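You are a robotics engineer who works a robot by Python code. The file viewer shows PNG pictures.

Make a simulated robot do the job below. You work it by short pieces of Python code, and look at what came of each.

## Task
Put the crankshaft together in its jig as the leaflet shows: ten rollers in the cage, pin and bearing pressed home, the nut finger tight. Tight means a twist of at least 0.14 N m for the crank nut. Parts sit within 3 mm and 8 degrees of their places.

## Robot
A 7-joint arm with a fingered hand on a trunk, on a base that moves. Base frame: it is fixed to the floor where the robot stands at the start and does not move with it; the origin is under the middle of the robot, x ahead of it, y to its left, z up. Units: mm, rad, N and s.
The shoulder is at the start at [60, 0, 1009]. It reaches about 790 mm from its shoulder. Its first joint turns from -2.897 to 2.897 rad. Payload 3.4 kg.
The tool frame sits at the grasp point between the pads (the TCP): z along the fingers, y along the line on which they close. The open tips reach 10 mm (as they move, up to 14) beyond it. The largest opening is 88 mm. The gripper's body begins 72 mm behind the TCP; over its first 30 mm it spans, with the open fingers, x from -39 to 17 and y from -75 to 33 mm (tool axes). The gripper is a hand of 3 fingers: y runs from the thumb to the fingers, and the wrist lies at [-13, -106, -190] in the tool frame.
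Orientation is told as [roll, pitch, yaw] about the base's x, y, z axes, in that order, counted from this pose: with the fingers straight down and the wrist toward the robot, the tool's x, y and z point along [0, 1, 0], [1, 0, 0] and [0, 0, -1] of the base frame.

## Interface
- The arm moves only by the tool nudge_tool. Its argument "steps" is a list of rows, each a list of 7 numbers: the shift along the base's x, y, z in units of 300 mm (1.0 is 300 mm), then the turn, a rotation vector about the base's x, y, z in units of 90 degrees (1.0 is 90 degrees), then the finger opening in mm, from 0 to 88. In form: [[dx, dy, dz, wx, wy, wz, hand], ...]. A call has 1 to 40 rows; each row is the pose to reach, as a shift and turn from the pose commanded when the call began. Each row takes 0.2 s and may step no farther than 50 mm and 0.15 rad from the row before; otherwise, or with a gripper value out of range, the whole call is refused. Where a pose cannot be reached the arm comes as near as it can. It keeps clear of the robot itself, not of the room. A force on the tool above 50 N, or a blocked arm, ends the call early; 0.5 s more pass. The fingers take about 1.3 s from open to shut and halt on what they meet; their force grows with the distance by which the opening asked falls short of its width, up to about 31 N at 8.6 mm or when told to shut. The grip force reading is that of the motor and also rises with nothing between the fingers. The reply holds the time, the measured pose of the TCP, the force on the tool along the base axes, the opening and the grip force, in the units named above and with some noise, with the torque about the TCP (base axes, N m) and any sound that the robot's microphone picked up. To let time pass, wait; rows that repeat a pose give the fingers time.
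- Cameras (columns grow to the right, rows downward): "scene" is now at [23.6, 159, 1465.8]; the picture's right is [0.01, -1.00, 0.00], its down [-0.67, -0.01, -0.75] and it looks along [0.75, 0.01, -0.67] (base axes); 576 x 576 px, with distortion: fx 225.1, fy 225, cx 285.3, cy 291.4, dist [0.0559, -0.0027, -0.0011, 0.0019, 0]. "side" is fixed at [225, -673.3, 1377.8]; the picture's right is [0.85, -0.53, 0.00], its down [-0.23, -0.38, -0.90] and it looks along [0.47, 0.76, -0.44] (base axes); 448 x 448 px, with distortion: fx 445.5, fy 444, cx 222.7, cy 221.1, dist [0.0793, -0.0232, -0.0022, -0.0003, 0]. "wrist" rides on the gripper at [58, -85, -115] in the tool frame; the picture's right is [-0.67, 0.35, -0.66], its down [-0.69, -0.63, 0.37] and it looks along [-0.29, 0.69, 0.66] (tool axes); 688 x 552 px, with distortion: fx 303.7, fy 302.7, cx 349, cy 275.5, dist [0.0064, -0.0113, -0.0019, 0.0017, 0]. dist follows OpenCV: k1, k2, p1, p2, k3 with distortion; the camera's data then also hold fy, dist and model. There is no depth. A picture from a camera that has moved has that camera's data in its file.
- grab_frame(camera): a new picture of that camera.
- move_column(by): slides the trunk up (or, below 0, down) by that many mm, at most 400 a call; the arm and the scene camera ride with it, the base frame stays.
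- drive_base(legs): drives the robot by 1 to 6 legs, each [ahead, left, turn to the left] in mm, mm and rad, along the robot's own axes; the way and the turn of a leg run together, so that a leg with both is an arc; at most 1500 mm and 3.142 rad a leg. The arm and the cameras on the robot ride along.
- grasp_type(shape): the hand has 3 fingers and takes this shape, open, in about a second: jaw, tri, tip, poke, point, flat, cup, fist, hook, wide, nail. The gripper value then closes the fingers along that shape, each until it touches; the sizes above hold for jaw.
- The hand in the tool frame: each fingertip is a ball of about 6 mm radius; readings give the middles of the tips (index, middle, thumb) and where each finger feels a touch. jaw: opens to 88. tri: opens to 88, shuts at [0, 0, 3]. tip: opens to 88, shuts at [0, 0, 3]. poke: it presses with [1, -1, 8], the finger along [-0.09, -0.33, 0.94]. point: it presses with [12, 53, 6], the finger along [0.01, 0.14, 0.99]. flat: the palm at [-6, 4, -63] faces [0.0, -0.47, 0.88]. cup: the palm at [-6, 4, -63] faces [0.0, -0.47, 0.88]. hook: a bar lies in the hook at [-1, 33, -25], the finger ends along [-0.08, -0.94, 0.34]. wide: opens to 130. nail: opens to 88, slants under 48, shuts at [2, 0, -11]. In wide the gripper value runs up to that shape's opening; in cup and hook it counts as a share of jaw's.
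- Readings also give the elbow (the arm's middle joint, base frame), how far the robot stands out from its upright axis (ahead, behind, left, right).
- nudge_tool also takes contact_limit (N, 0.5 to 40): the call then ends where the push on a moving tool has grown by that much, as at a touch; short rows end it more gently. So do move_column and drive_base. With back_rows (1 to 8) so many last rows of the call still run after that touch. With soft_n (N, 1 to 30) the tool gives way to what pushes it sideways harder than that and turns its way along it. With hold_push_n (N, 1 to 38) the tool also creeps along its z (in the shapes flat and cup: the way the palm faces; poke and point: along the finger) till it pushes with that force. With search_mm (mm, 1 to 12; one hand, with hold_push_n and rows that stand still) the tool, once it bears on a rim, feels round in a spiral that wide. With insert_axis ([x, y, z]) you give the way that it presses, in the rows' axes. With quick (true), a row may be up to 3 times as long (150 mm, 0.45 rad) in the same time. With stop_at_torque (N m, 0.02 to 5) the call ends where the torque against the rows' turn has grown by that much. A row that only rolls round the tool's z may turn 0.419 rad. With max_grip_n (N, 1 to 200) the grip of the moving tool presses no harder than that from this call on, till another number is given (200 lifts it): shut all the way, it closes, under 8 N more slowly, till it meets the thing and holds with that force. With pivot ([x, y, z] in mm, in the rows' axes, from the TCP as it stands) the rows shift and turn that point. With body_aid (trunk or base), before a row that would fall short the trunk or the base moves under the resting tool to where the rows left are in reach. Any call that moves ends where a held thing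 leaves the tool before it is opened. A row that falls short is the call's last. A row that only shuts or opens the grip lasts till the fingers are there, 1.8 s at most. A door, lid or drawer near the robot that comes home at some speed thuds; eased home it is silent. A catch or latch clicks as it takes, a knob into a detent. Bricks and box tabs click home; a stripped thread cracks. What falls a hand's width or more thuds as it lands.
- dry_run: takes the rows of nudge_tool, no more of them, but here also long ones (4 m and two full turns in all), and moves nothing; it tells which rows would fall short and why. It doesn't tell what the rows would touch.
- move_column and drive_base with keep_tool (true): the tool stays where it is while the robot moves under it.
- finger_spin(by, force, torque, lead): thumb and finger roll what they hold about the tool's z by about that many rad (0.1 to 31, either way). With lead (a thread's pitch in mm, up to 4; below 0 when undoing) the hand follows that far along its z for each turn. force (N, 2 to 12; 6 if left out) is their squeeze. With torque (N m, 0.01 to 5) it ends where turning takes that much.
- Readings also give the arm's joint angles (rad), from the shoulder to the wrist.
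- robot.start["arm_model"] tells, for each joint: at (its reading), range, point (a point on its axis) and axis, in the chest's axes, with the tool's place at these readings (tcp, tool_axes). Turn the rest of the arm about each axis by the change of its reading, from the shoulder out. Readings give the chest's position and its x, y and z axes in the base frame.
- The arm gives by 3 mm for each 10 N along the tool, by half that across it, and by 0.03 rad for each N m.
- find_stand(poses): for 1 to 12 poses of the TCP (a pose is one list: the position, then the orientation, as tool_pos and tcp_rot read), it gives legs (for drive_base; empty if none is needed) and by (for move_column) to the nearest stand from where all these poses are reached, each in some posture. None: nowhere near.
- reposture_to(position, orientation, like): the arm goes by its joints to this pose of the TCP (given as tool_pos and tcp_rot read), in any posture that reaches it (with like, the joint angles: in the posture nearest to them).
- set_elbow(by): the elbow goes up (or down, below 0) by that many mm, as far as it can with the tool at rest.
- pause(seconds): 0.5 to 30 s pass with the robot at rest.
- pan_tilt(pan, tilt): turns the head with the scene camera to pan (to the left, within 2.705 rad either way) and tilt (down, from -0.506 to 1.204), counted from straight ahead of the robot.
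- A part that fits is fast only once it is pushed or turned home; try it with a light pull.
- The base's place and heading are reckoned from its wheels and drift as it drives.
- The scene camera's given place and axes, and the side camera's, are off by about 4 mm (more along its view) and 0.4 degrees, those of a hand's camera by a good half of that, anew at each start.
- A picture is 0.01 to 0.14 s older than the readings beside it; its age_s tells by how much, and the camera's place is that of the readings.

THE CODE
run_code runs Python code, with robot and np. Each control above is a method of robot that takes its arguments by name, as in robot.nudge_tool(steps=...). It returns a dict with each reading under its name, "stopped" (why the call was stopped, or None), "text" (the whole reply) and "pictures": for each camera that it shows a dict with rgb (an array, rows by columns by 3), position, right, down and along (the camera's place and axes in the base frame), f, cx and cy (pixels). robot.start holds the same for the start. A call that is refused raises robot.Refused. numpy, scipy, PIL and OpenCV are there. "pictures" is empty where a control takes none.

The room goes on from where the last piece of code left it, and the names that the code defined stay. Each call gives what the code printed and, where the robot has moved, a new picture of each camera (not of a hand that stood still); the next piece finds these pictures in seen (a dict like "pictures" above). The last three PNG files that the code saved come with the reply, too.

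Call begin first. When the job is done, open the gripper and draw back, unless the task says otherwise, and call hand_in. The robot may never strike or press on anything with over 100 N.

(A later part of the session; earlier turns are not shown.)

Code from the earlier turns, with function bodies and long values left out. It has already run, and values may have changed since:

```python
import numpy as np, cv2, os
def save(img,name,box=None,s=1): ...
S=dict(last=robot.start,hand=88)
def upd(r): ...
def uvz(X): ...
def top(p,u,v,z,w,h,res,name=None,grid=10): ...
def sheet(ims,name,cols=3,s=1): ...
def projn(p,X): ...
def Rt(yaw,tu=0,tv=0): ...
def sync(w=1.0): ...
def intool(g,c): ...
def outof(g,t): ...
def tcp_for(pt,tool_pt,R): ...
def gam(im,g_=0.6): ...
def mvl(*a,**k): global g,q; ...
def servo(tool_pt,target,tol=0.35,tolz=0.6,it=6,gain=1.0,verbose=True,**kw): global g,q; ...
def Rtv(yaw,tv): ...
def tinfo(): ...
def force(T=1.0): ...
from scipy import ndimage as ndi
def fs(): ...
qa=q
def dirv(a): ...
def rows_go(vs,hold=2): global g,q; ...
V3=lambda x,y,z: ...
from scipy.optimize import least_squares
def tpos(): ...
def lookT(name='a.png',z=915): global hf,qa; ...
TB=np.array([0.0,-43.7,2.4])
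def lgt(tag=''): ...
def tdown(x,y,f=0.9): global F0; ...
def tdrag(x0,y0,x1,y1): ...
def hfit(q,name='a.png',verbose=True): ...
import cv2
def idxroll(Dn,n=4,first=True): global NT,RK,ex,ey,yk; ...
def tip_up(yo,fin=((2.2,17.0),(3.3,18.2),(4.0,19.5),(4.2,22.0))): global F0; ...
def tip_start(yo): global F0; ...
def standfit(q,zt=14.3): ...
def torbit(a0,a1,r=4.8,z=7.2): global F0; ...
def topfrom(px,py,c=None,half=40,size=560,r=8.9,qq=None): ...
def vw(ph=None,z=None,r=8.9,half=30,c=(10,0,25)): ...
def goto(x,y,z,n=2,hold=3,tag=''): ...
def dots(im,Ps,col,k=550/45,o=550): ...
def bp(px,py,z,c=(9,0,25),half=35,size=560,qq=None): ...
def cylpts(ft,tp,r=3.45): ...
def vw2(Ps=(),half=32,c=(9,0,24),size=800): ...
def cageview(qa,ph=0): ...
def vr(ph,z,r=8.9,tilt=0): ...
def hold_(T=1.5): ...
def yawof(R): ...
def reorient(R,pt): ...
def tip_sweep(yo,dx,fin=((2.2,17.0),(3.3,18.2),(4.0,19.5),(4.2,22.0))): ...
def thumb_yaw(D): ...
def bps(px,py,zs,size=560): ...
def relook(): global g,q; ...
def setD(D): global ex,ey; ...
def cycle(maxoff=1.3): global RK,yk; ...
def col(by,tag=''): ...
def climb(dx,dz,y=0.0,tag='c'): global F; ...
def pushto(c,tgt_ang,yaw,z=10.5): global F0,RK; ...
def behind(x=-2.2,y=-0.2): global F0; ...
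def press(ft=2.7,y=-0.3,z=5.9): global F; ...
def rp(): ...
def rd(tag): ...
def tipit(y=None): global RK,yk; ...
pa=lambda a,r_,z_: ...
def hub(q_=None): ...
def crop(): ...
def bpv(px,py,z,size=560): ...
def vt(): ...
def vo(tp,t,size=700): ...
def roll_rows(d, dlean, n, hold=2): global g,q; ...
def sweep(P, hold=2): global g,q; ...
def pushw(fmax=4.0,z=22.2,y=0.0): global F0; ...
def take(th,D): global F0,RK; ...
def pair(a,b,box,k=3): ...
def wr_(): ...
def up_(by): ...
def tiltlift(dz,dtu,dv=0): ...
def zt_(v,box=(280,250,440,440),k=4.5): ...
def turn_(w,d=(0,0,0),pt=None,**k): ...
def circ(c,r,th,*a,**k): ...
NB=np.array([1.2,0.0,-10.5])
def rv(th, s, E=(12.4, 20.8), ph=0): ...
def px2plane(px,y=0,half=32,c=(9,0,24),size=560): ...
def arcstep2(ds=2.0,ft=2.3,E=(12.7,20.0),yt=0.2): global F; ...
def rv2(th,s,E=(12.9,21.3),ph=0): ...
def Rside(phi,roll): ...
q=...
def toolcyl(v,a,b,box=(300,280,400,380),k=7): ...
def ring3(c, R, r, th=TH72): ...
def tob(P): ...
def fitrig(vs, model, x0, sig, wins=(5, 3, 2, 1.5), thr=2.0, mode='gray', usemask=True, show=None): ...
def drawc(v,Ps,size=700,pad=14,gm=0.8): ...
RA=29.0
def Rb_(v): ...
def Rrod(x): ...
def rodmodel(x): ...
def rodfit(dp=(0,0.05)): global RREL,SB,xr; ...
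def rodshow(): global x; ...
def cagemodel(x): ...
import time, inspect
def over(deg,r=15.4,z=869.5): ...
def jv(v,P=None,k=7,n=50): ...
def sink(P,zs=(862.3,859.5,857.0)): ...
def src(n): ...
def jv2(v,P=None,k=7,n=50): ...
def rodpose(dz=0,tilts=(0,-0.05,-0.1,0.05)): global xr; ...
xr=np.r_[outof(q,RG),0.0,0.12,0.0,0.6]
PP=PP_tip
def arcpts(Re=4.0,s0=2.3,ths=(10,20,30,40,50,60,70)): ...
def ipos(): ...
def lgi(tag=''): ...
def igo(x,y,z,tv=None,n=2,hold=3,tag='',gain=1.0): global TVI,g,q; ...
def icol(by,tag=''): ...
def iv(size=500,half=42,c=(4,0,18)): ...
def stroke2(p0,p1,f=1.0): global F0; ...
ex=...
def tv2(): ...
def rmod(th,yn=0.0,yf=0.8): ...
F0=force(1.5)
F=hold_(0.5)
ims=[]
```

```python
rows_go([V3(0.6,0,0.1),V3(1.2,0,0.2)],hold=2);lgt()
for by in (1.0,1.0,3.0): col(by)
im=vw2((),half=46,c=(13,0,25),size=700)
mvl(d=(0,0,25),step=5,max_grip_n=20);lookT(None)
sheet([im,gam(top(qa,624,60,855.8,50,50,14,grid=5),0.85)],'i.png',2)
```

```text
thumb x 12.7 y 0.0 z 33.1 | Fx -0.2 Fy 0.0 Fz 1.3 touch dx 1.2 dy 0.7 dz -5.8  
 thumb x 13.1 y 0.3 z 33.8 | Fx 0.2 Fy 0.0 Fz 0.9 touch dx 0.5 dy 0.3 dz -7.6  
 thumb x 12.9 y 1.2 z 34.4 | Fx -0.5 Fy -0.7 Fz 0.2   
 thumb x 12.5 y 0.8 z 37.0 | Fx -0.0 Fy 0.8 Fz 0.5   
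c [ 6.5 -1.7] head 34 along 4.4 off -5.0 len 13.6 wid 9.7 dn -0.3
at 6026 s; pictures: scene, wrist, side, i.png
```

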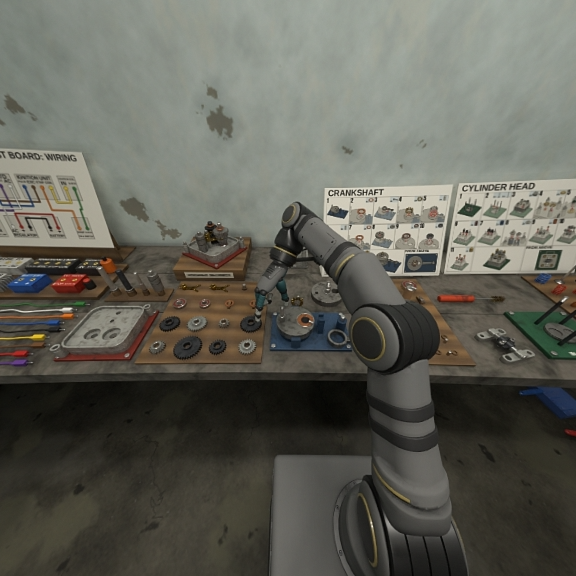

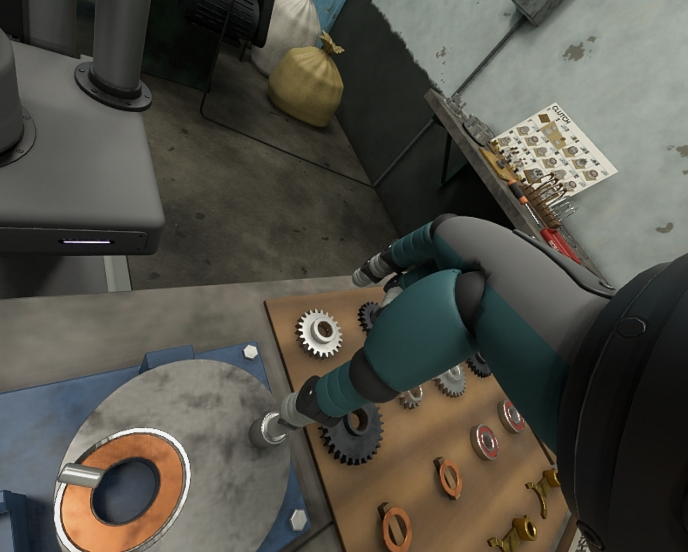

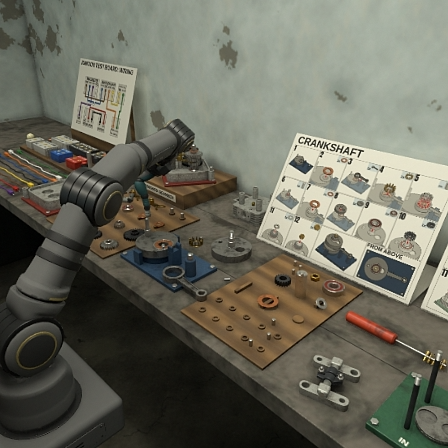

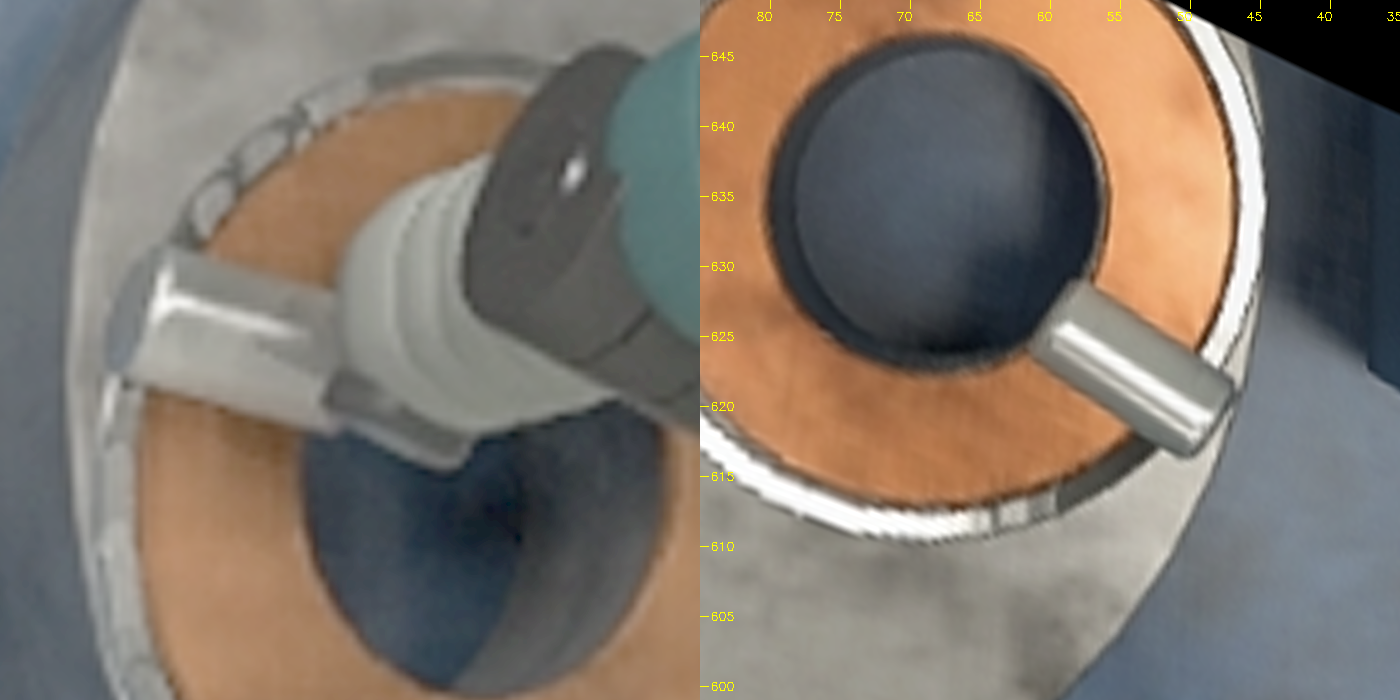

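```python
t0=time.time()
reorient(Rt(0,0,0),TB)
r=upd(robot.grasp_type(shape='nail'));S['hand']=88;sync();R_=Rtv(np.radians(-25),-0.04)
mvl((675,-25,915),R_,hand=17,max_grip_n=20);qA=q;print(S['last']['joint angles'],q['sig'])
def lyfit(v,c,hd,z,show=True,res=12):
    # lying roller: fit centre and heading from the two flanks and two ends in a plan view at axis height
    W=30;t=np.log(top(v,c[0],c[1],z,W,W,res,grid=0).astype(float)+15);t=ndi.gaussian_filter(t,(1.5,1.5,0));c0=(t.shape[0]-1)/2
    gy,gx=np.gradient(t,axis=(0,1));best=(-1,)
    def edge(P,n):
        ij=[c0-P[:,0]*res,c0-P[:,1]*res];return np.sqrt(np.linalg.norm([(-ndi.map_coordinates(gy[...,k],ij,order=1)*n[0]-ndi.map_coordinates(gx[...,k],ij,order=1)*n[1]).mean() for k in range(3)]))
    s=np.linspace(-5,5,15)
    for h in hd+np.arange(-8,8.1,1.0):
        a=dirv(h)[:2];n=dirv(h+90)[:2]
        for dn in np.arange(-2,2.01,0.15):
            sc=sum(edge(np.outer(s,a)+(dn+sg*3.45)*n,n) for sg in (-1,1))
            if sc>best[0]: best=(sc,h,dn)
    _,h,dn=best;a=dirv(h)[:2];n=dirv(h+90)[:2];s=np.linspace(-1.5,1.5,5)
    cam=uvz(v['position']);w=(np.r_[c[:2],z]-cam);k=abs(w[:2]@a/w[2])*2.6
    da=max(np.arange(-3,3.01,0.15),key=lambda d:sum(edge(np.outer(s+dn,n)+(d+sg*(7+k))*a,a) for sg in (-1,1)))
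    cc=np.array(c[:2])+dn*n+da*a;im=np.array(gam(top(v,c[0],c[1],z,W,W,18,grid=5),0.8));c1=(im.shape[0]-1)/2
    for sa in (-1,1):
        for sn in (-1,1):
            P=cc-c[:2]+sa*7*a+sn*3.45*n;cv2.circle(im,(int(c1-P[1]*18),int(c1-P[0]*18)),3,(255,0,0),-1)
    print('lying',cc.round(2),'head %.1f'%h);return np.r_[cc,z],h,im
RC,hd,im=lyfit(q,np.array([622.8,53.9]),56,855.75);save(im,'i.png');print(time.time()-t0)
```

```text
[0.227, -0.115, 0.353, 1.873, -0.424, 0.827, 0.775] 0.08995132229229212
lying [622.55  54.25] head 56.0
39.677199840545654
at 6037 s; pictures: scene, wrist, side, i.png
```

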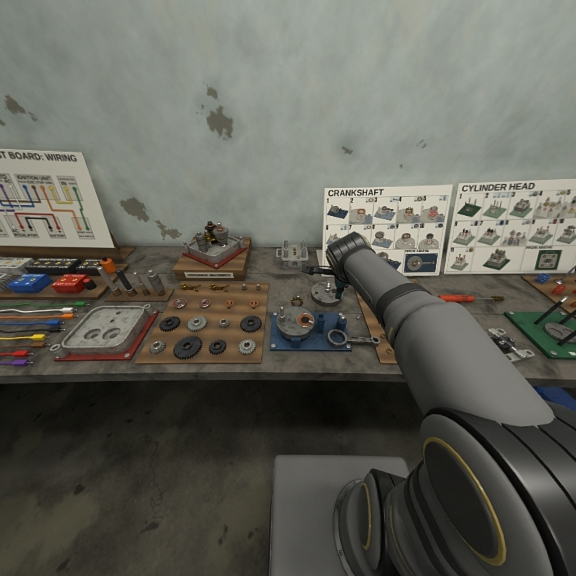

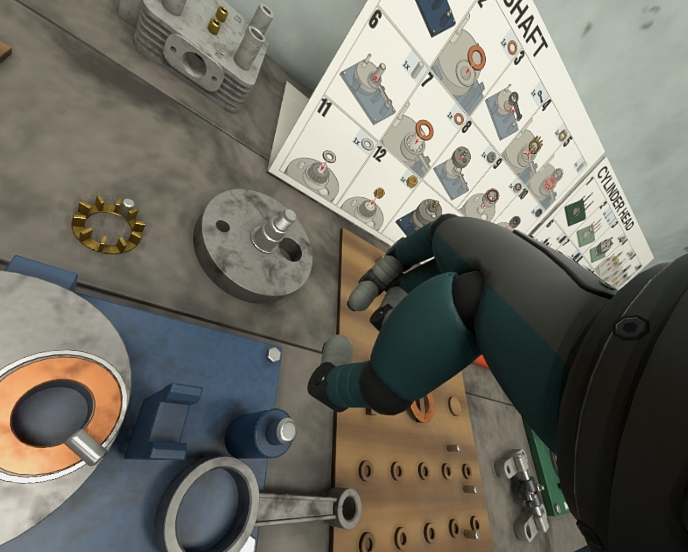

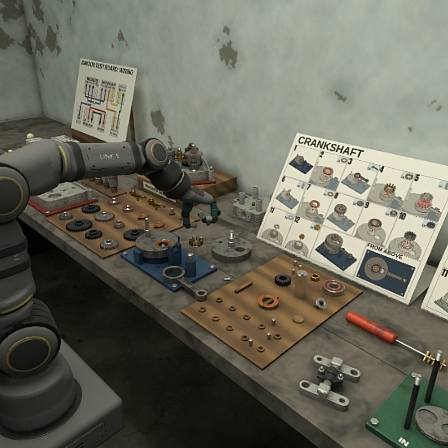

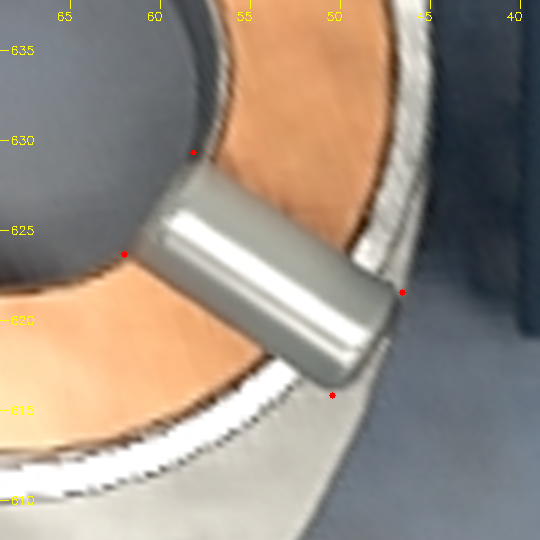

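```python
LP=np.array([2.3,-0.7,-7.8])
def lypick(RC,R_,zsafe=45):
    global F0,PP
    PP=LP;GR=RC.copy()
    mvl(tcp_for(GR+[0,0,zsafe],PP,R_),R_,hand=17,max_grip_n=20);mvl(d=GR+[0,0,12]-outof(q,PP),step=10,contact_limit=4);servo(PP,GR+[0,0,11],tol=0.7,tolz=1.5,it=2,verbose=False);F0=force(0.8)
    mvl(d=GR+[0,0,0.8]-outof(q,PP),step=3,contact_limit=2);e=servo(PP,GR,tol=0.6,tolz=0.4,it=4,contact_limit=2,verbose=False);print('err',e,'F',fs()-F0);q1=q
    dz=np.clip(GR[2]-0.5-outof(q,PP)[2],-1.2,0)
    if dz<-0.3: r=upd(robot.move_column(by=float(dz)));S['cp']=S['cp']+[0,0,dz]
    mvl(hand=0,max_grip_n=3.0,hold=6);tinfo();q2=q;up_(5);tinfo()
    return [zt_(v,(280,270,410,400),4.5) for v in (q1,q2,q)]
ims=lypick(RC,R_);sheet(ims,'i.png',3)
```

```text
err [-0.23  0.37  0.37] F [-0.11 -0.14 -0.41]
  t 6045.4 gap 1.8 grip 2.8 tips [  3.4   4.6 -10.1] [  2.5 -10.  -11.9] touch [[2.2, 1.4, -8.2], None, [2.3, -4.8, -9.2]] F [0.18, -0.06, 0.41] 
F [-0.3  0.1 -0.3] T [0.0, -0.01, 0.02] p [623.25  53.79 860.59] tips [3.4, 4.6, -10.1] [2.5, -10.0, -11.9]
  t 6046.9 gap 1.8 grip 3.3 tips [  3.4   4.6 -10.1] [  2.5 -10.  -11.9] touch [[2.7, 1.2, -7.4], None, [2.3, -5.2, -8.6]] F [-0.18, 0.12, 0.06]
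at 6047 s; pictures: scene, wrist, side, i.png
```

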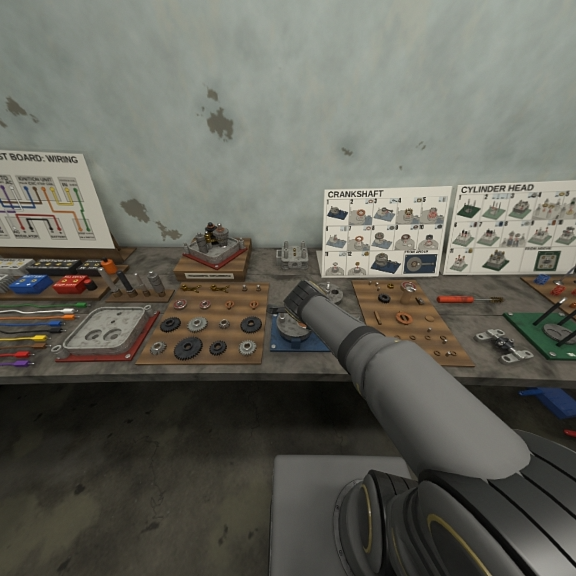

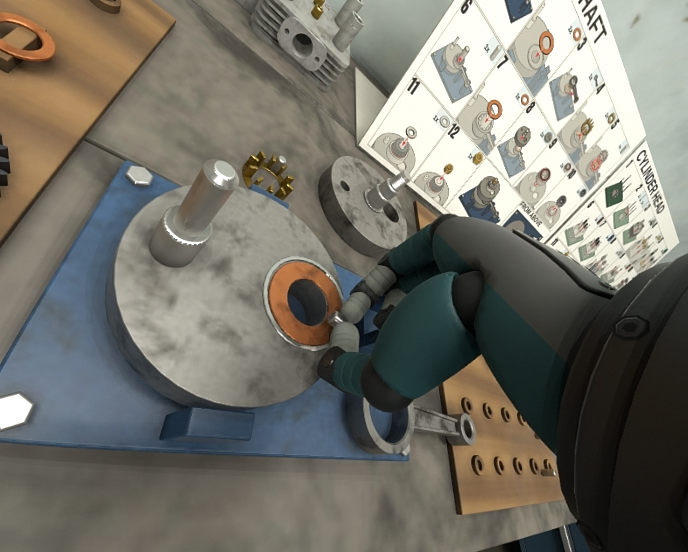

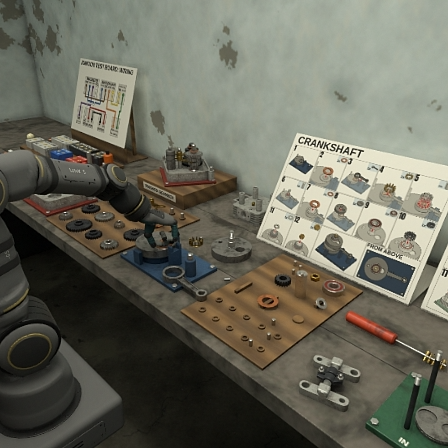

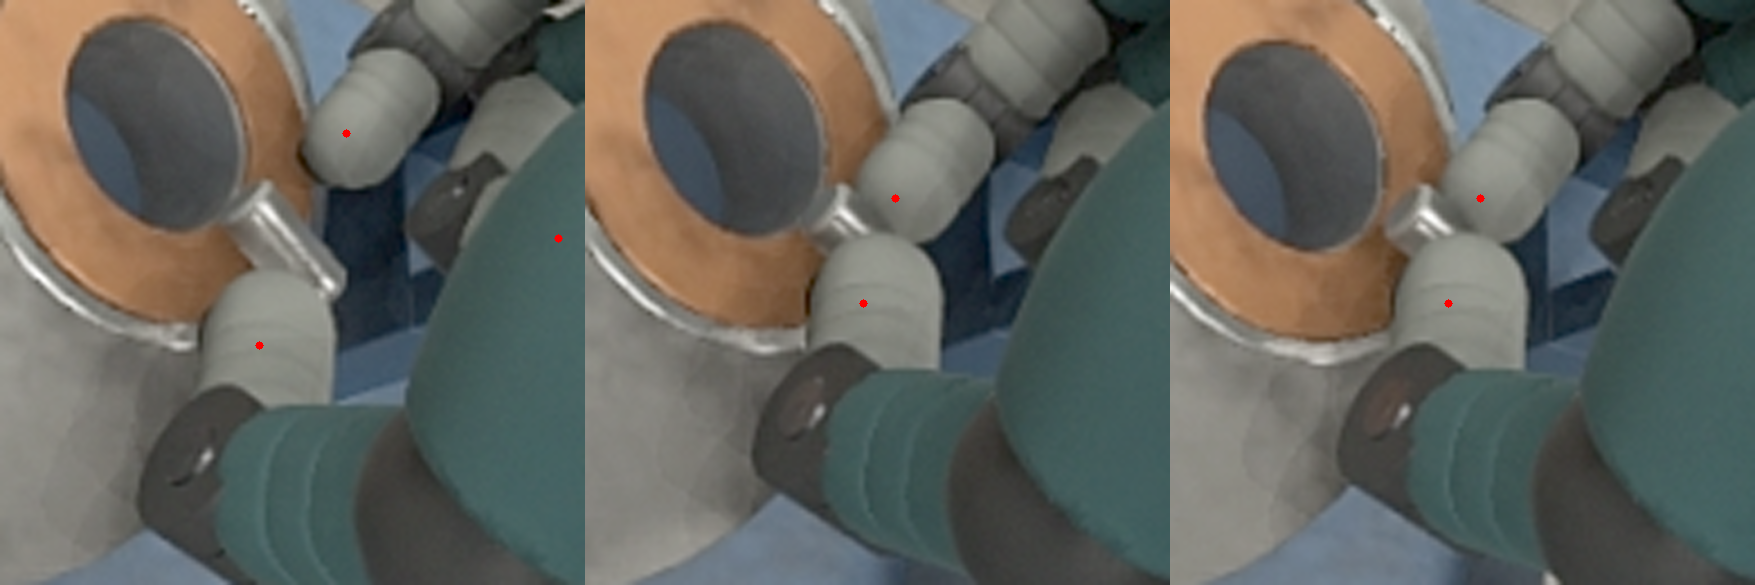

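```python
t0=time.time();RCt=np.array([2.6,-2.1,-8.2]);PP=RCt
mvl(d=(-10,-6,12),step=6);mvl(d=(0,0,35),step=15);R_=Rt(0,0,-0.03);TG=np.array([737,-134,809.3])
mvl(tcp_for(TG+[0,0,85],PP,R_),R_,step=25);mvl(d=TG+[0,0,12]-outof(q,PP),step=15);F0=force(0.6)
mvl(d=TG+[0,0,0.3]-outof(q,PP),step=2.5,contact_limit=1.5);print(outof(q,PP),fs()-F0);tinfo()
mvl(hand=13,hold=4,max_grip_n=20);mvl(d=(0,0,18),step=5);q1=q;mvl(d=(0,0,70))
r=upd(robot.move_column(by=-90.0,keep_tool=True));sync()
R_=Rt(0,0,0);mvl((655,-110,905),R_,hand=24);qR=q;mvl((620,-100,890));qR2=q;print(q['sig'],S['last']['joint angles'])
x=fitrig([qR,qR2],rodmodel,[595.5,-44,816.3,0.04,0,-0.05,0.1],[2,2,1.5,0.03,0.02,0.05,0.1],usemask=False);R=Rrod(x);print(x.round(3),fitrig.info,'big top',x[:3]+R@[0,RA,7.55],'small top',x[:3]+R@[0,RA-100,7.55]);XP=x.copy()
sheet([cv2.resize(zt_(q1,(230,250,430,450),3.5),(700,700)),drawc(qR2,[m[0] for m in rodmodel(x)])],'i.png',2);print(time.time()-t0)
```

```text
at [ 739.16 -135.3   803.47] cmd [ 739.28 -136.13  803.68] t 6055.8 gap 2.2 grip 2.9 tips [[3.9, 4.8, -10.8], [-7.1, -3.4, -43.4], [1.9, -9.2, -11.7]] touch [[1.5, 1.3, -8.9], None, [1.1, -4.5, -6.9]] F [0.02, 0.09, 1.64] T [-0.02, 0.0, -0.02] stop stopped in row 7: the force on the tool changed by as much as was asked; the commanded pose now lies on the row's line, as far along as the tool got
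[ 737.26 -133.57  811.54] [0.38 0.21 1.5 ]
  t 6055.8 gap 2.2 grip 2.9 tips [  3.9   4.8 -10.8] [  1.9  -9.2 -11.7] touch [[1.5, 1.3, -8.9], None, [1.1, -4.5, -6.9]] F [0.02, 0.09, 1.64] stopped in row 7: the force on the tool changed by as much as was asked; the commanded pose now lies on the row's line, as far along as the tool got
0.10881412957680256 [0.264, -0.279, -0.016, 1.824, 0.195, 0.979, -0.332]
[594.84 -43.79 818.37   0.06  -0.01  -0.05  -0.05] (330, 0.1346837646239626) big top [596.15 -15.28 827.5 ] small top [ 591.26 -115.01  821.99]
43.12276601791382
at 6064 s; pictures: scene, wrist, side, i.png
```

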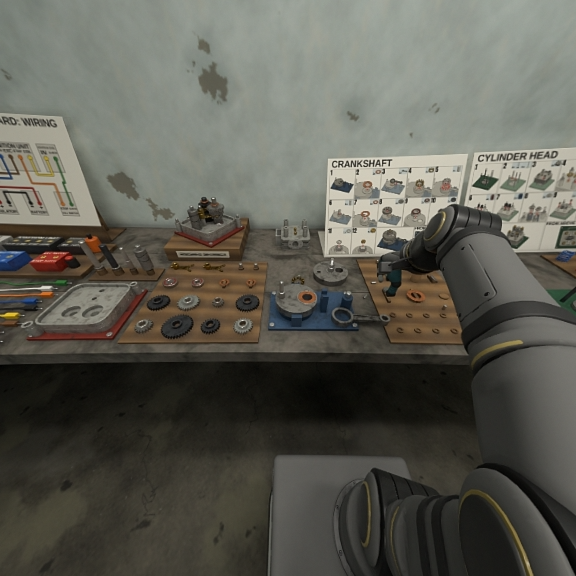

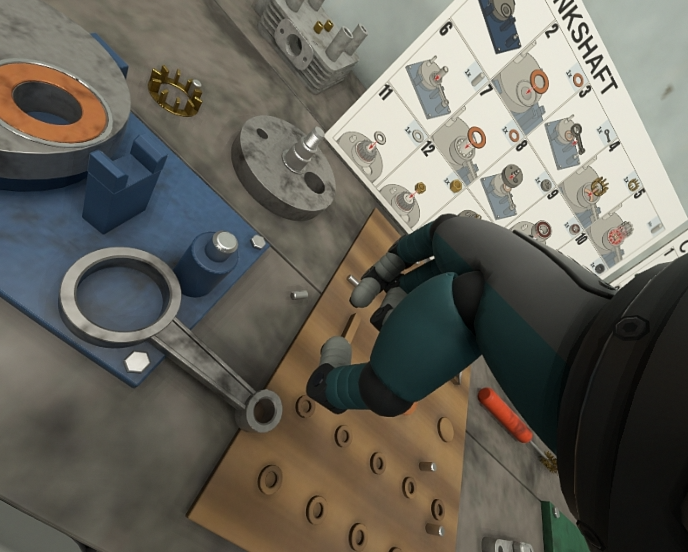

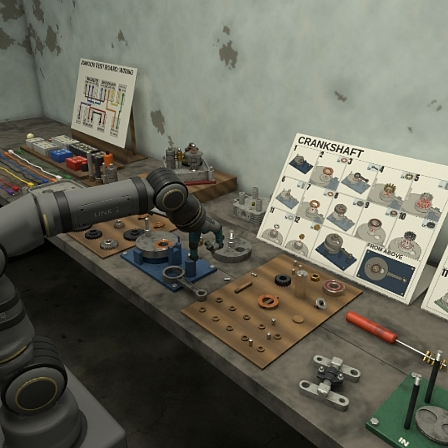

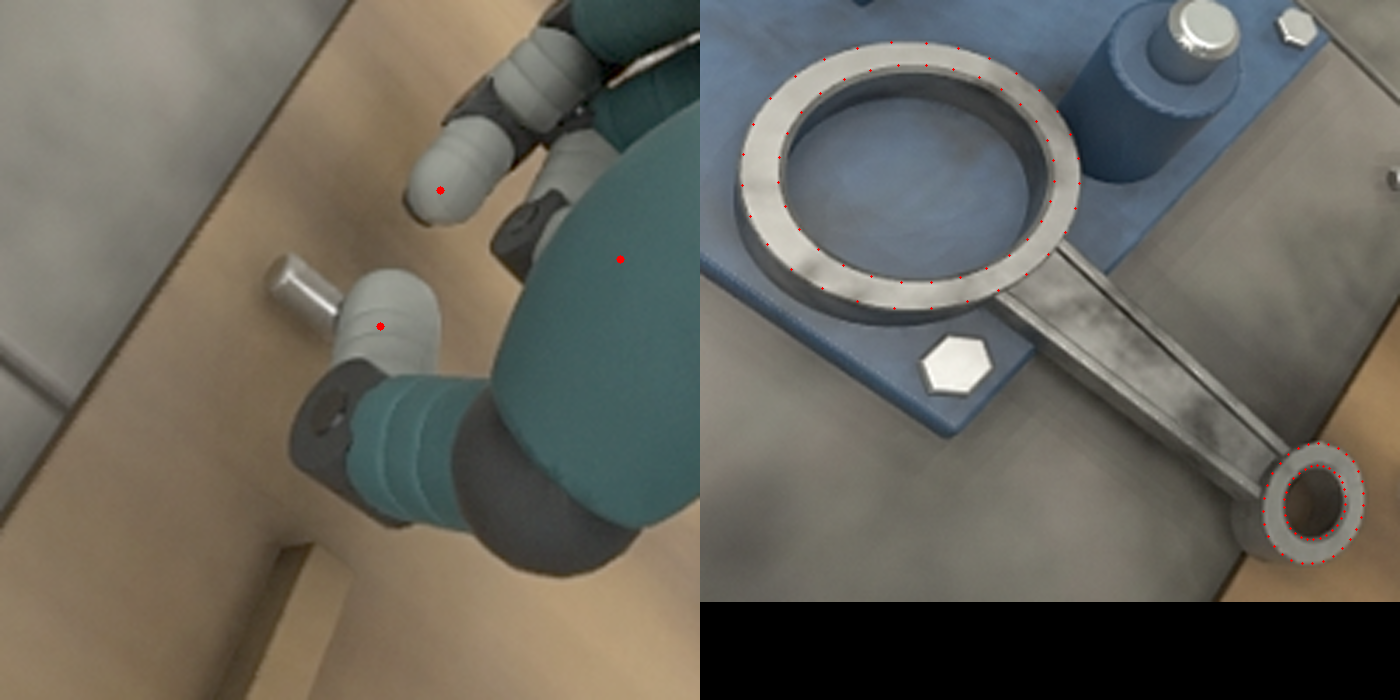

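```python
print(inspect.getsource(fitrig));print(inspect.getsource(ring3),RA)
def shank(x,p):
    R=Rrod(x);s=np.linspace(27,86,24);hw=p[0]+(p[1]-p[0])*(s-27)/59
    L=lambda sg,z: x[:3]+np.c_[sg*hw,RA-s,np.full(len(s),z)]@R.T
    return [(L(1,p[2]),0,None),(L(-1,-p[2]),0,None)]
try:
    p=fitrig([qR2,qR],lambda p:shank(XP,p),[8.0,5.6,5.2],[0.7,0.7,1.0],usemask=False,wins=(2.5,1.5));print(p,fitrig.info);SHK=p
    save(drawc(qR2,[m[0] for m in rodmodel(XP)+shank(XP,p)],size=900),'i.png')
except Exception as e: print('ERR',e)
```

```text
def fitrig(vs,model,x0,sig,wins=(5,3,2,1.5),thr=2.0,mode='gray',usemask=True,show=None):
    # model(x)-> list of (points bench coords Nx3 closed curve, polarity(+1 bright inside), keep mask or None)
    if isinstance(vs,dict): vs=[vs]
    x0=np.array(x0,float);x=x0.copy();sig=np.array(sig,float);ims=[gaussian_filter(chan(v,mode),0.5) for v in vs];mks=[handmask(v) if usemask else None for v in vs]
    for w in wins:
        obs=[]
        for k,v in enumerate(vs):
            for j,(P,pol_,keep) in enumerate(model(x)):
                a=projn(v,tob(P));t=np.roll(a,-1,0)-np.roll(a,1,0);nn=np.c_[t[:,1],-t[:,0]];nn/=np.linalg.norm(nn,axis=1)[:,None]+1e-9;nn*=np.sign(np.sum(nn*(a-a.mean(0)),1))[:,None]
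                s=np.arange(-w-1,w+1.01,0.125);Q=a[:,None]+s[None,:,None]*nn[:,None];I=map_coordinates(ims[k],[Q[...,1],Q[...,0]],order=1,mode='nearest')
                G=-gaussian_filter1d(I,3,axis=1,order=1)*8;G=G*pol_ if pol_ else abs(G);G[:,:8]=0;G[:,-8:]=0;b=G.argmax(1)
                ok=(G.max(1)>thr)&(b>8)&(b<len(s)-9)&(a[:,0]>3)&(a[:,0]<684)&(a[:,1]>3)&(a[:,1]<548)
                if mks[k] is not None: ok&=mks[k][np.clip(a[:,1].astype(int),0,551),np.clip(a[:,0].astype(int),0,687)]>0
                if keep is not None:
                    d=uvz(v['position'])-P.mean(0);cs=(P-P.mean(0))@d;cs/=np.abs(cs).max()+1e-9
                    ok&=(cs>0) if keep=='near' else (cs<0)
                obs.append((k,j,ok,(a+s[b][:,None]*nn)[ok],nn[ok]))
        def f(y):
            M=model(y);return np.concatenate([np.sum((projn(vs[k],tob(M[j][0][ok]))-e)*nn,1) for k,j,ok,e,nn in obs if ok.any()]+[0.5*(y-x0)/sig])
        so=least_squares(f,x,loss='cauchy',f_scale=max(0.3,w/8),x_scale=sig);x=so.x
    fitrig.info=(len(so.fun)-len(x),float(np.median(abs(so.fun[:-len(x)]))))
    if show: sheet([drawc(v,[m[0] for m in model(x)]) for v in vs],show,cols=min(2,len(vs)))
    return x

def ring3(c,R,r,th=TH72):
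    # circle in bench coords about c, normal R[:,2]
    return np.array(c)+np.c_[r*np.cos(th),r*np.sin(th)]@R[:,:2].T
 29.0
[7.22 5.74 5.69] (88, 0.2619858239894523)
at 6064 s; pictures: i.png
```

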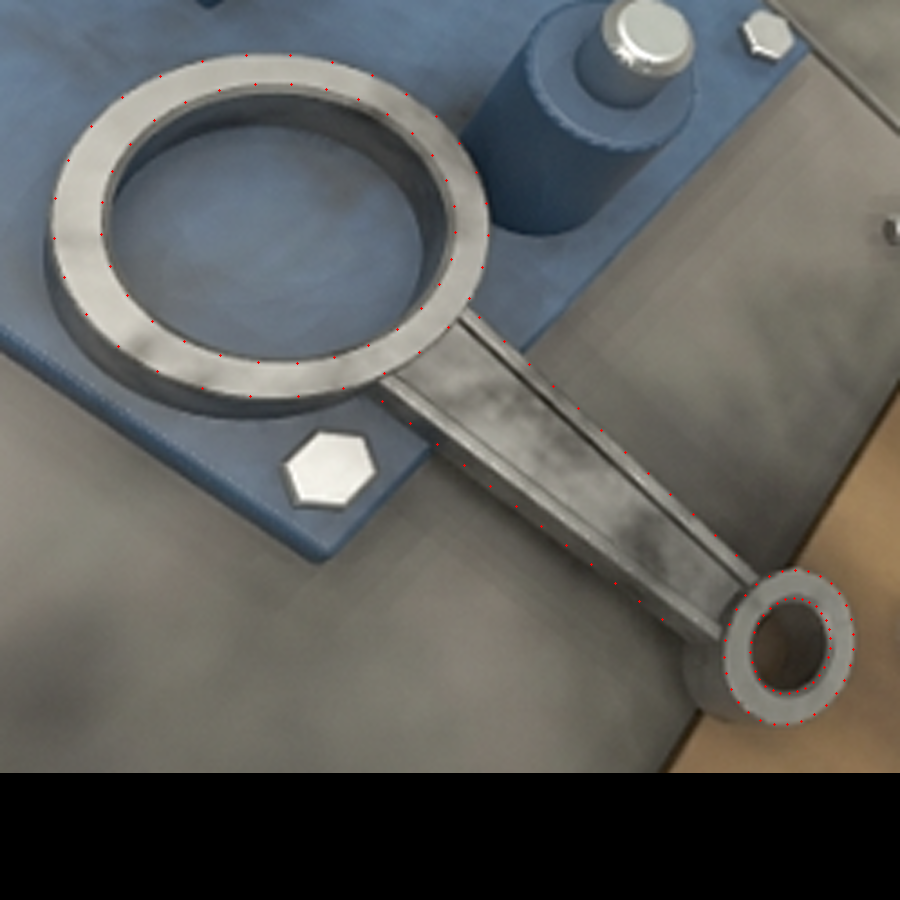

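```python
t0=time.time();SHK=np.array([7.6,5.6,5.3])
def rodmodel2(x): return rodmodel(x)[:3]+shank(x,SHK)
def rodpose(dz=0,tilts=((0,0),(0,0.08),(0,-0.06),(-0.04,0),(0.04,0))):
    global xr
    best=None
    for t_ in tilts:
        x0=xr.copy();x0[2]+=dz;x0[3:5]+=t_
        x=fitrig([q],rodmodel2,x0,[1.5,1.5,2.0,0.05,0.08,0.03,0.1],wins=(6,3.5,2,1.5));n,m=fitrig.info
        if best is None or n/(0.3+m)>best[0]: best=(n/(0.3+m),x,fitrig.info)
    xr=best[1];xr[6]=0.2;R=Rrod(xr);print('rod',xr.round(3),'%d %.2f'%best[2],'big bottom',(xr[:3]+R@[0,RA,-7.55]).round(1),'small bottom',(xr[:3]+R@[0,RA-100,-7.55]).round(1))
    return drawc(q,[m[0] for m in rodmodel2(xr)])
PP=NB.copy();R_=Rt(XP[5],0.05,0);GR=XP[:3]+Rrod(XP)@[0.6,RA-63.5,-6.4]
mvl(tcp_for(GR+[0,0,40],PP,R_),R_,hand=24,max_grip_n=20);mvl(d=GR+[0,0,15]-outof(q,PP),step=10)
servo(PP,GR+[0,0,14],tol=0.7,tolz=1.5,it=3,verbose=False);F0=force(1.0);print(S['last']['joint angles'],q['sig'])
mvl(d=GR+[0,0,2.5]-outof(q,PP),step=3,contact_limit=2.5,quiet=True);servo(PP,GR+[0,0,1.8],tol=0.7,tolz=0.8,it=2,verbose=False);print(outof(q,PP)-GR);up_(GR[2]-outof(q,PP)[2]);q1=q
mvl(hand=1.5,max_grip_n=15,hold=5);tinfo();up_(4);tinfo();xr=XP+[0,0,2,-0.03,0.08,0,0.2];im=rodpose()
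sheet([cv2.resize(zt_(q1,(270,260,440,430),4),(700,700)),im],'i.png',2);print(time.time()-t0)
```

```text
[0.246, -0.41, 0.0, 2.176, 0.23, 0.756, -0.297] 0.30133375077467806
[0.1  0.21 2.05]
F [0.9 0.2 5.2] T [-0.04, -0.02, 0.0] p [594.21 -78.26 811.2 ] tips [2.0, 17.7, -10.7] [1.9, -17.8, -12.8]
  t 6073.5 gap 0.1 grip 14.8 tips [  4.2   1.1 -12.2] [  2.2 -11.2 -12.6] touch [[3.7, 1.9, -15.0], [-8.4, 4.1, -25.7], [2.0, -7.0, -13.3]] F [0.17, -0.41, 3.11] 
F [-0.2  0.2 -1.4] T [-0.07, -0.05, 0.02] p [594.26 -77.61 812.87] tips [4.2, 0.8, -10.7] [2.5, -9.1, -11.5]
  t 6075.3 gap 0.1 grip 15.2 tips [  4.2   0.8 -10.7] [  2.5  -9.1 -11.5] touch [[4.2, -0.8, -14.0], [-8.4, 3.0, -26.2], [2.9, -5.6, -13.2]] F [-0.18, -0.03, -1.58] 
rod [600.8  -43.67 815.65   0.01  -0.08   0.01   0.2 ] 72 0.32 big bottom [601.1 -14.6 808.3] small bottom [ 602.2 -114.6  807.7]
25.30666422843933
at 6075 s; pictures: scene, wrist, side, i.png
```

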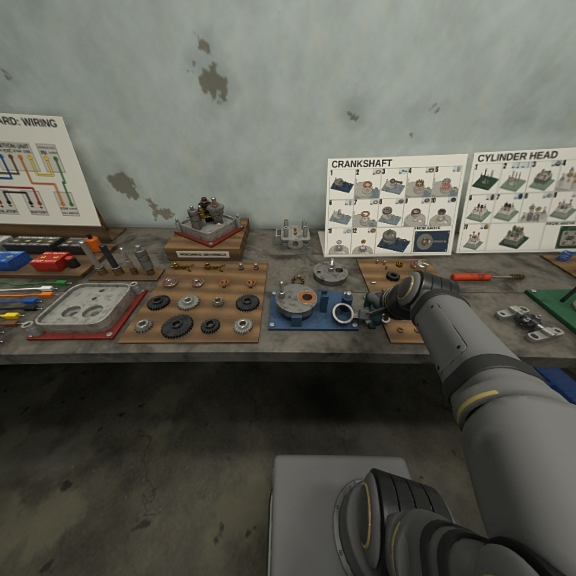

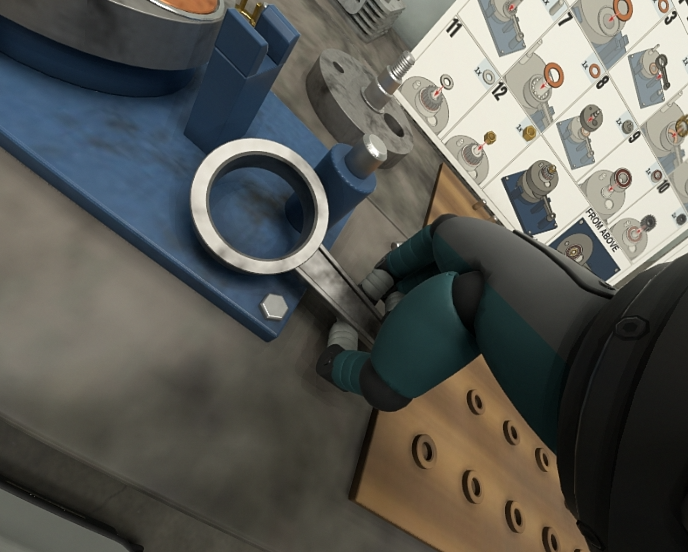

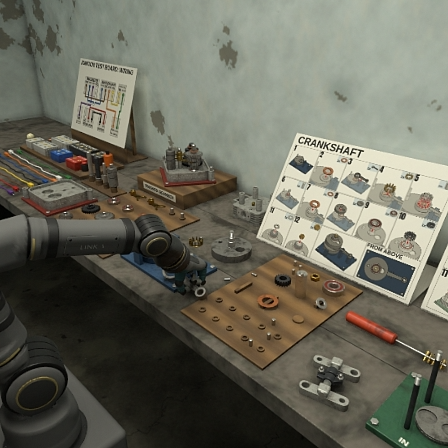

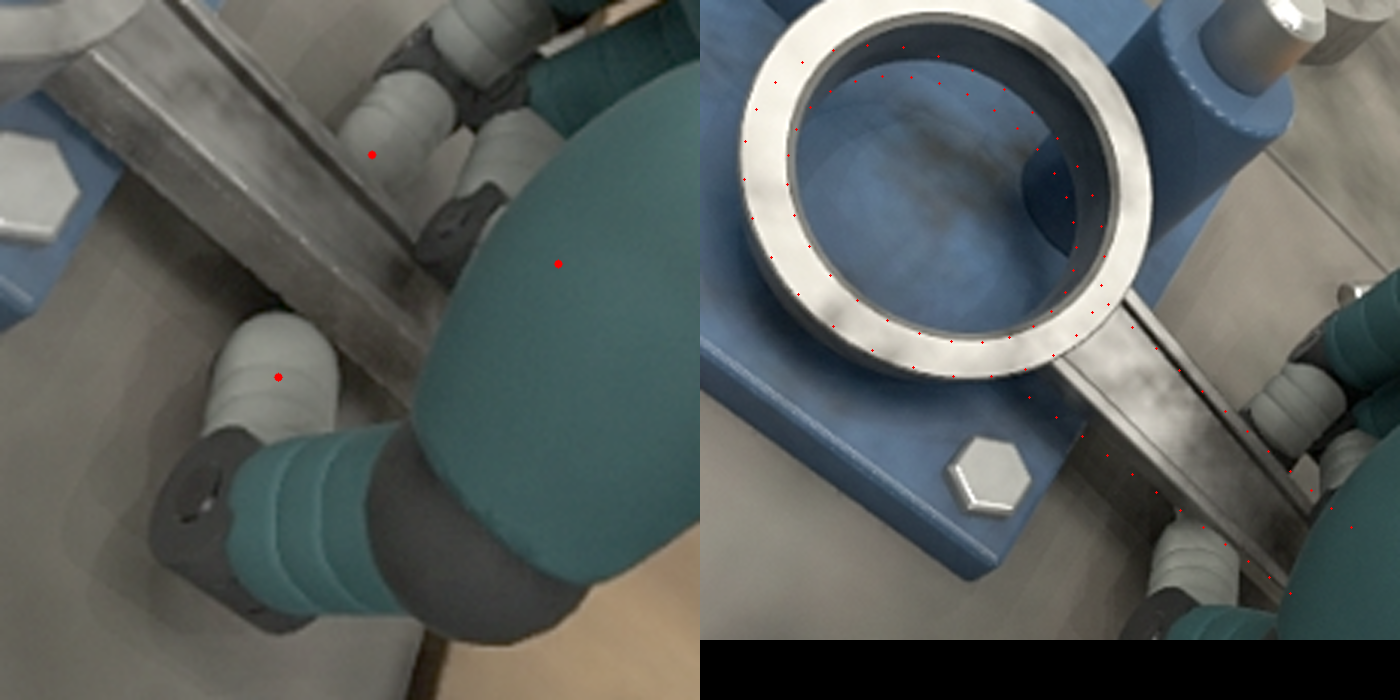

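```python
up_(6);up_(10);tinfo();xr=np.array([593.5,-43.5,835,0.0,-0.5,-0.03,0.2]);im=rodpose(0,((0,0),(0,0.1),(0,-0.1),(-0.06,0),(0.06,0),(-0.12,0)));im=rodpose(0,((0,0),(-0.03,0),(0.03,0)))
F=force(2.0)-F0;relook();im2=rodpose(0,((0,0),));print(F);sheet([im,im2],'i.png',2)
```

```text
F [-0.3  0.3 -1.9] T [-0.06, -0.02, 0.05] p [593.83 -77.81 819.17] tips [3.3, 0.0, -10.7] [2.5, -9.1, -11.5]
F [-0.3  0.  -1.7] T [-0.07, -0.02, 0.0] p [593.92 -77.72 829.3 ] tips [3.3, 0.0, -10.7] [2.5, -9.1, -11.5]
  t 6078.7 gap 0.1 grip 14.7 tips [  3.3   0.  -10.7] [  2.5  -9.1 -11.5] touch [[4.2, -0.6, -14.2], [-8.2, 3.6, -25.7], [3.2, -5.3, -13.6]] F [-0.29, -0.24, -1.82] 
rod [588.98 -43.75 841.38   0.05  -0.2   -0.03   0.2 ] 48 0.19 big bottom [591.3 -14.5 835.3] small bottom [ 588.5 -114.3  830.6]
rod [588.86 -44.17 843.08   0.02  -0.18  -0.01   0.2 ] 56 0.27 big bottom [590.4 -15.  836.3] small bottom [ 589.8 -115.   834.2]
rod [588.91 -44.31 843.75   0.02  -0.18   0.01   0.2 ] 54 0.31 big bottom [589.9 -15.2 836.9] small bottom [ 591.1 -115.1  834.9]
[-0.13  0.28 -2.01]
at 6081 s; pictures: scene, wrist, side, i.png
```

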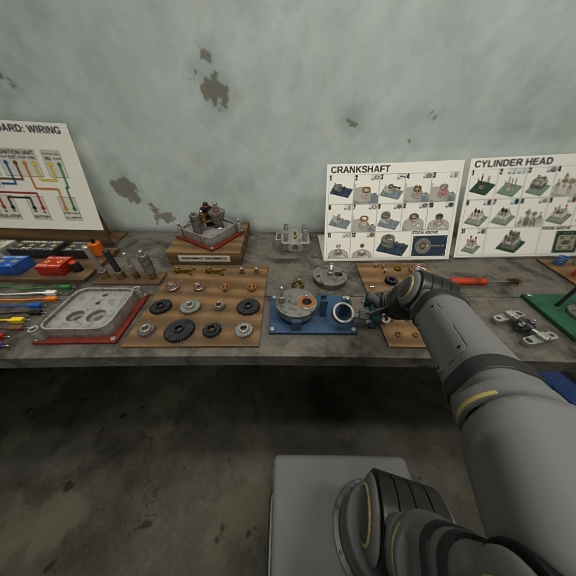

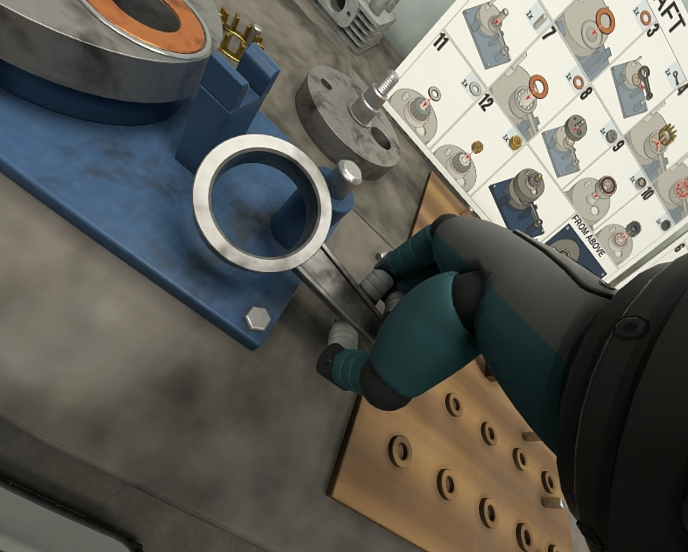

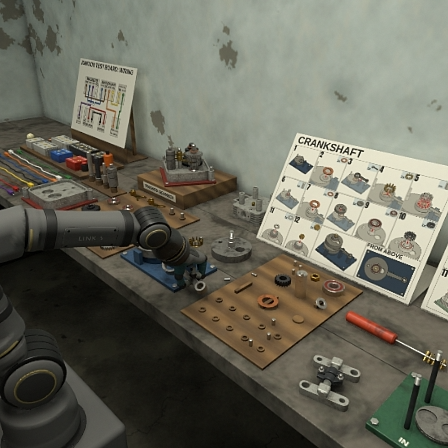

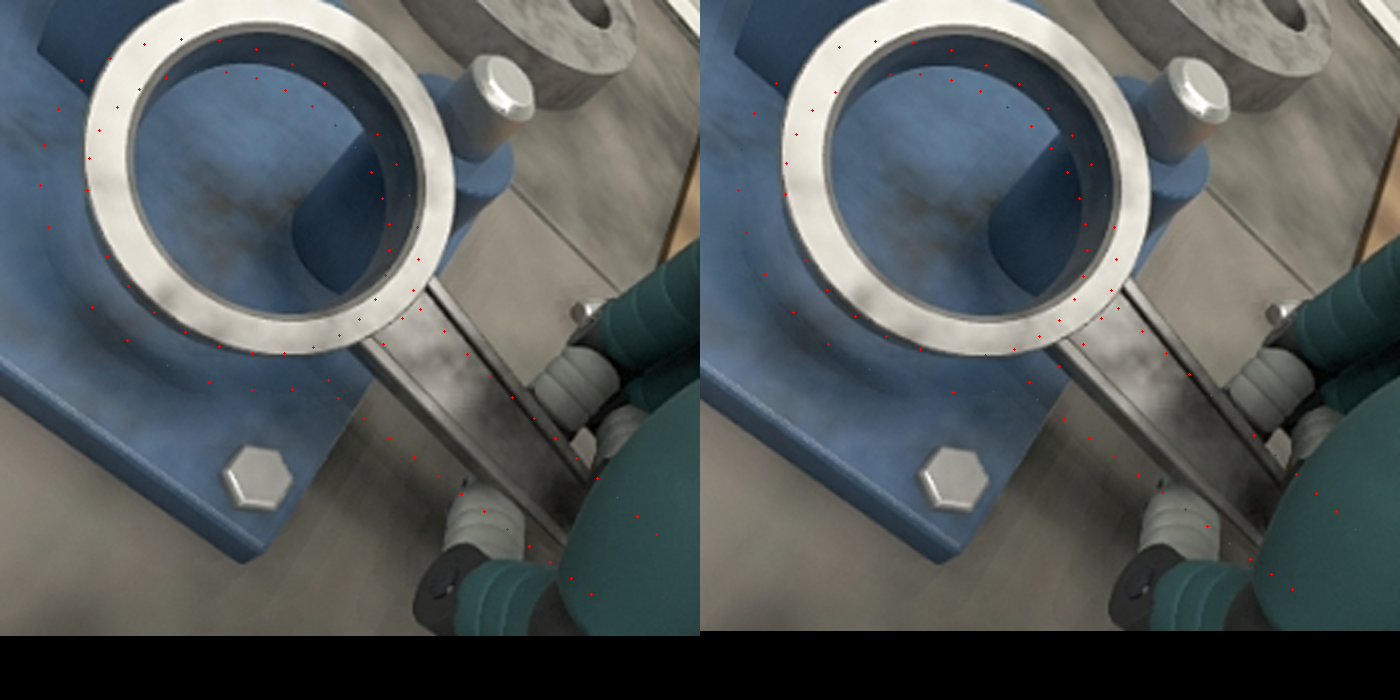

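```python
px=np.array([(258,134),(300,148),(325,178),(331,205),(318,245),(290,268),(265,272),(225,257),(200,225),(193,195),(205,160),(230,140)],float)
def dmin(P,pts):
    a=projn(q,tob(P));a=np.concatenate([a+(np.roll(a,-1,0)-a)*k/6 for k in range(6)]);return np.linalg.norm(pts[:,None]-a[None],axis=2).min(1)
def f_(y):
    x=np.r_[y,0];R=Rrod(x);g_=x[:3]+R@[0,RA-63.5,0]-outof(q,(2.5,-3,-19.5))
    return np.r_[dmin(rodmodel(x)[0][0],px),g_*0.4]
so=least_squares(f_,[595,-43,838,0,-0.5,-0.03],x_scale=[1,1,1,.02,.02,.02],diff_step=None);print(so.x.round(2),so.fun.round(1))
def rodmodel2(x):
    R=Rrod(x);b=x[:3]+R@[0,RA,7.55];e=x[6];s=np.linspace(27,62,24);hw=8.1+(5.6-8.1)*(s-27)/59
    L=lambda sg,z: x[:3]+np.c_[sg*hw,RA-s,np.full(len(s),z)]@R.T
    return [(ring3(b,R,25.1+e),1,None),(ring3(b,R,20.5-e*0.5),-1,None),(L(1,5.3),0,None),(L(-1,5.3),0,None)]
xr=np.r_[so.x,0.1];im=rodpose(0,((0,0),(0,0.05),(0,-0.05)));im=rodpose(0,((0,0),));save(im,'i.png');print(intool(q,xr[:3]+Rrod(xr)@[0,RA-63.5,0]))
```

```text
[596.82 -43.56 843.36   0.13  -0.93  -0.18] [ 0.2  0.1  0.5  0.1  1.1  0.5  0.7  0.5  0.7  0.8  0.5  0.2  0.7 -0.4  0.4]
rod [596.61 -43.43 843.84   0.19  -0.98  -0.17   0.2 ] 117 0.25 big bottom [605.2 -14.7 844.4] small bottom [ 597.5 -113.1  828.4]
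rod [596.44 -43.45 844.07   0.19  -0.99  -0.16   0.2 ] 118 0.23 big bottom [605.  -14.7 844.7] small bottom [ 597.5 -113.2  828.8]
[  1.94  -0.05 -19.71]
at 6081 s; pictures: i.png
```

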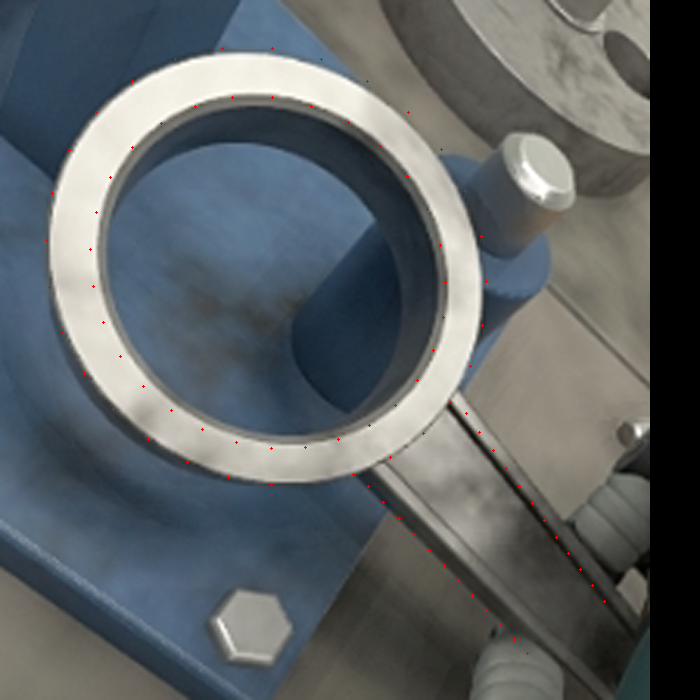

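```python
pb=np.array([(240,168),(262,166),(285,174),(305,195),(313,220)],float)
def f_(y):
    x=np.r_[y,0];R=Rrod(x);g_=x[:3]+R@[0,RA-63.5,0]-outof(q,(2.5,-3,-19.5))
    return np.r_[dmin(ring3(x[:3]+R@[0,RA,7.55],R,25.1),px),dmin(ring3(x[:3]+R@[0,RA,-6.5],R,19.25),pb)*0.5,g_*0.4]
so=least_squares(f_,[594,-43,841,0,-0.4,-0.03],x_scale=[1,1,1,.02,.02,.02],bounds=([580,-60,820,-.3,-.62,-.3],[610,-30,860,.3,0,.3]));print(so.x.round(2),so.fun.round(1))
def rodmodel2(x):
    R=Rrod(x);b=x[:3]+R@[0,RA,7.55];e=x[6];s=np.linspace(27,62,24);hw=8.1+(5.6-8.1)*(s-27)/59
    L=lambda sg,z: x[:3]+np.c_[sg*hw,RA-s,np.full(len(s),z)]@R.T
    return [(ring3(b,R,25.1+e),1,'far'),(ring3(b,R,25.1+e),1,'near'),(ring3(b,R,20.5-e*0.5),-1,None),(ring3(x[:3]+R@[0,RA,-6.3],R,19.25),0,'far'),(L(1,5.3),0,None),(L(-1,5.3),0,None)]
xr=np.r_[so.x,0.1];im=rodpose(0,((0,0),(0,0.04),(0,-0.04)));im=rodpose(0,((0,0),));save(im,'i.png');print(intool(q,xr[:3]+Rrod(xr)@[0,RA-63.5,0]))
```

```text
[596.51 -43.8  844.25   0.07  -0.57  -0.12] [ 1.   0.8  0.3  0.8  1.9  0.7  1.2  0.3  1.2  0.2  0.1  0.5  0.5  1.2  1.2  0.3  2.   0.9 -0.5  1.4]
rod [595.9  -43.41 843.59   0.14  -0.47  -0.1    0.2 ] 171 0.12 big bottom [601.2 -14.  840.8] small bottom [ 595.  -113.   827.5]
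rod [595.91 -43.41 843.58   0.14  -0.47  -0.09   0.2 ] 170 0.12 big bottom [601.2 -14.  840.8] small bottom [ 595.1 -113.   827.4]
[  1.83  -0.08 -20.1 ]
at 6081 s; pictures: i.png
```

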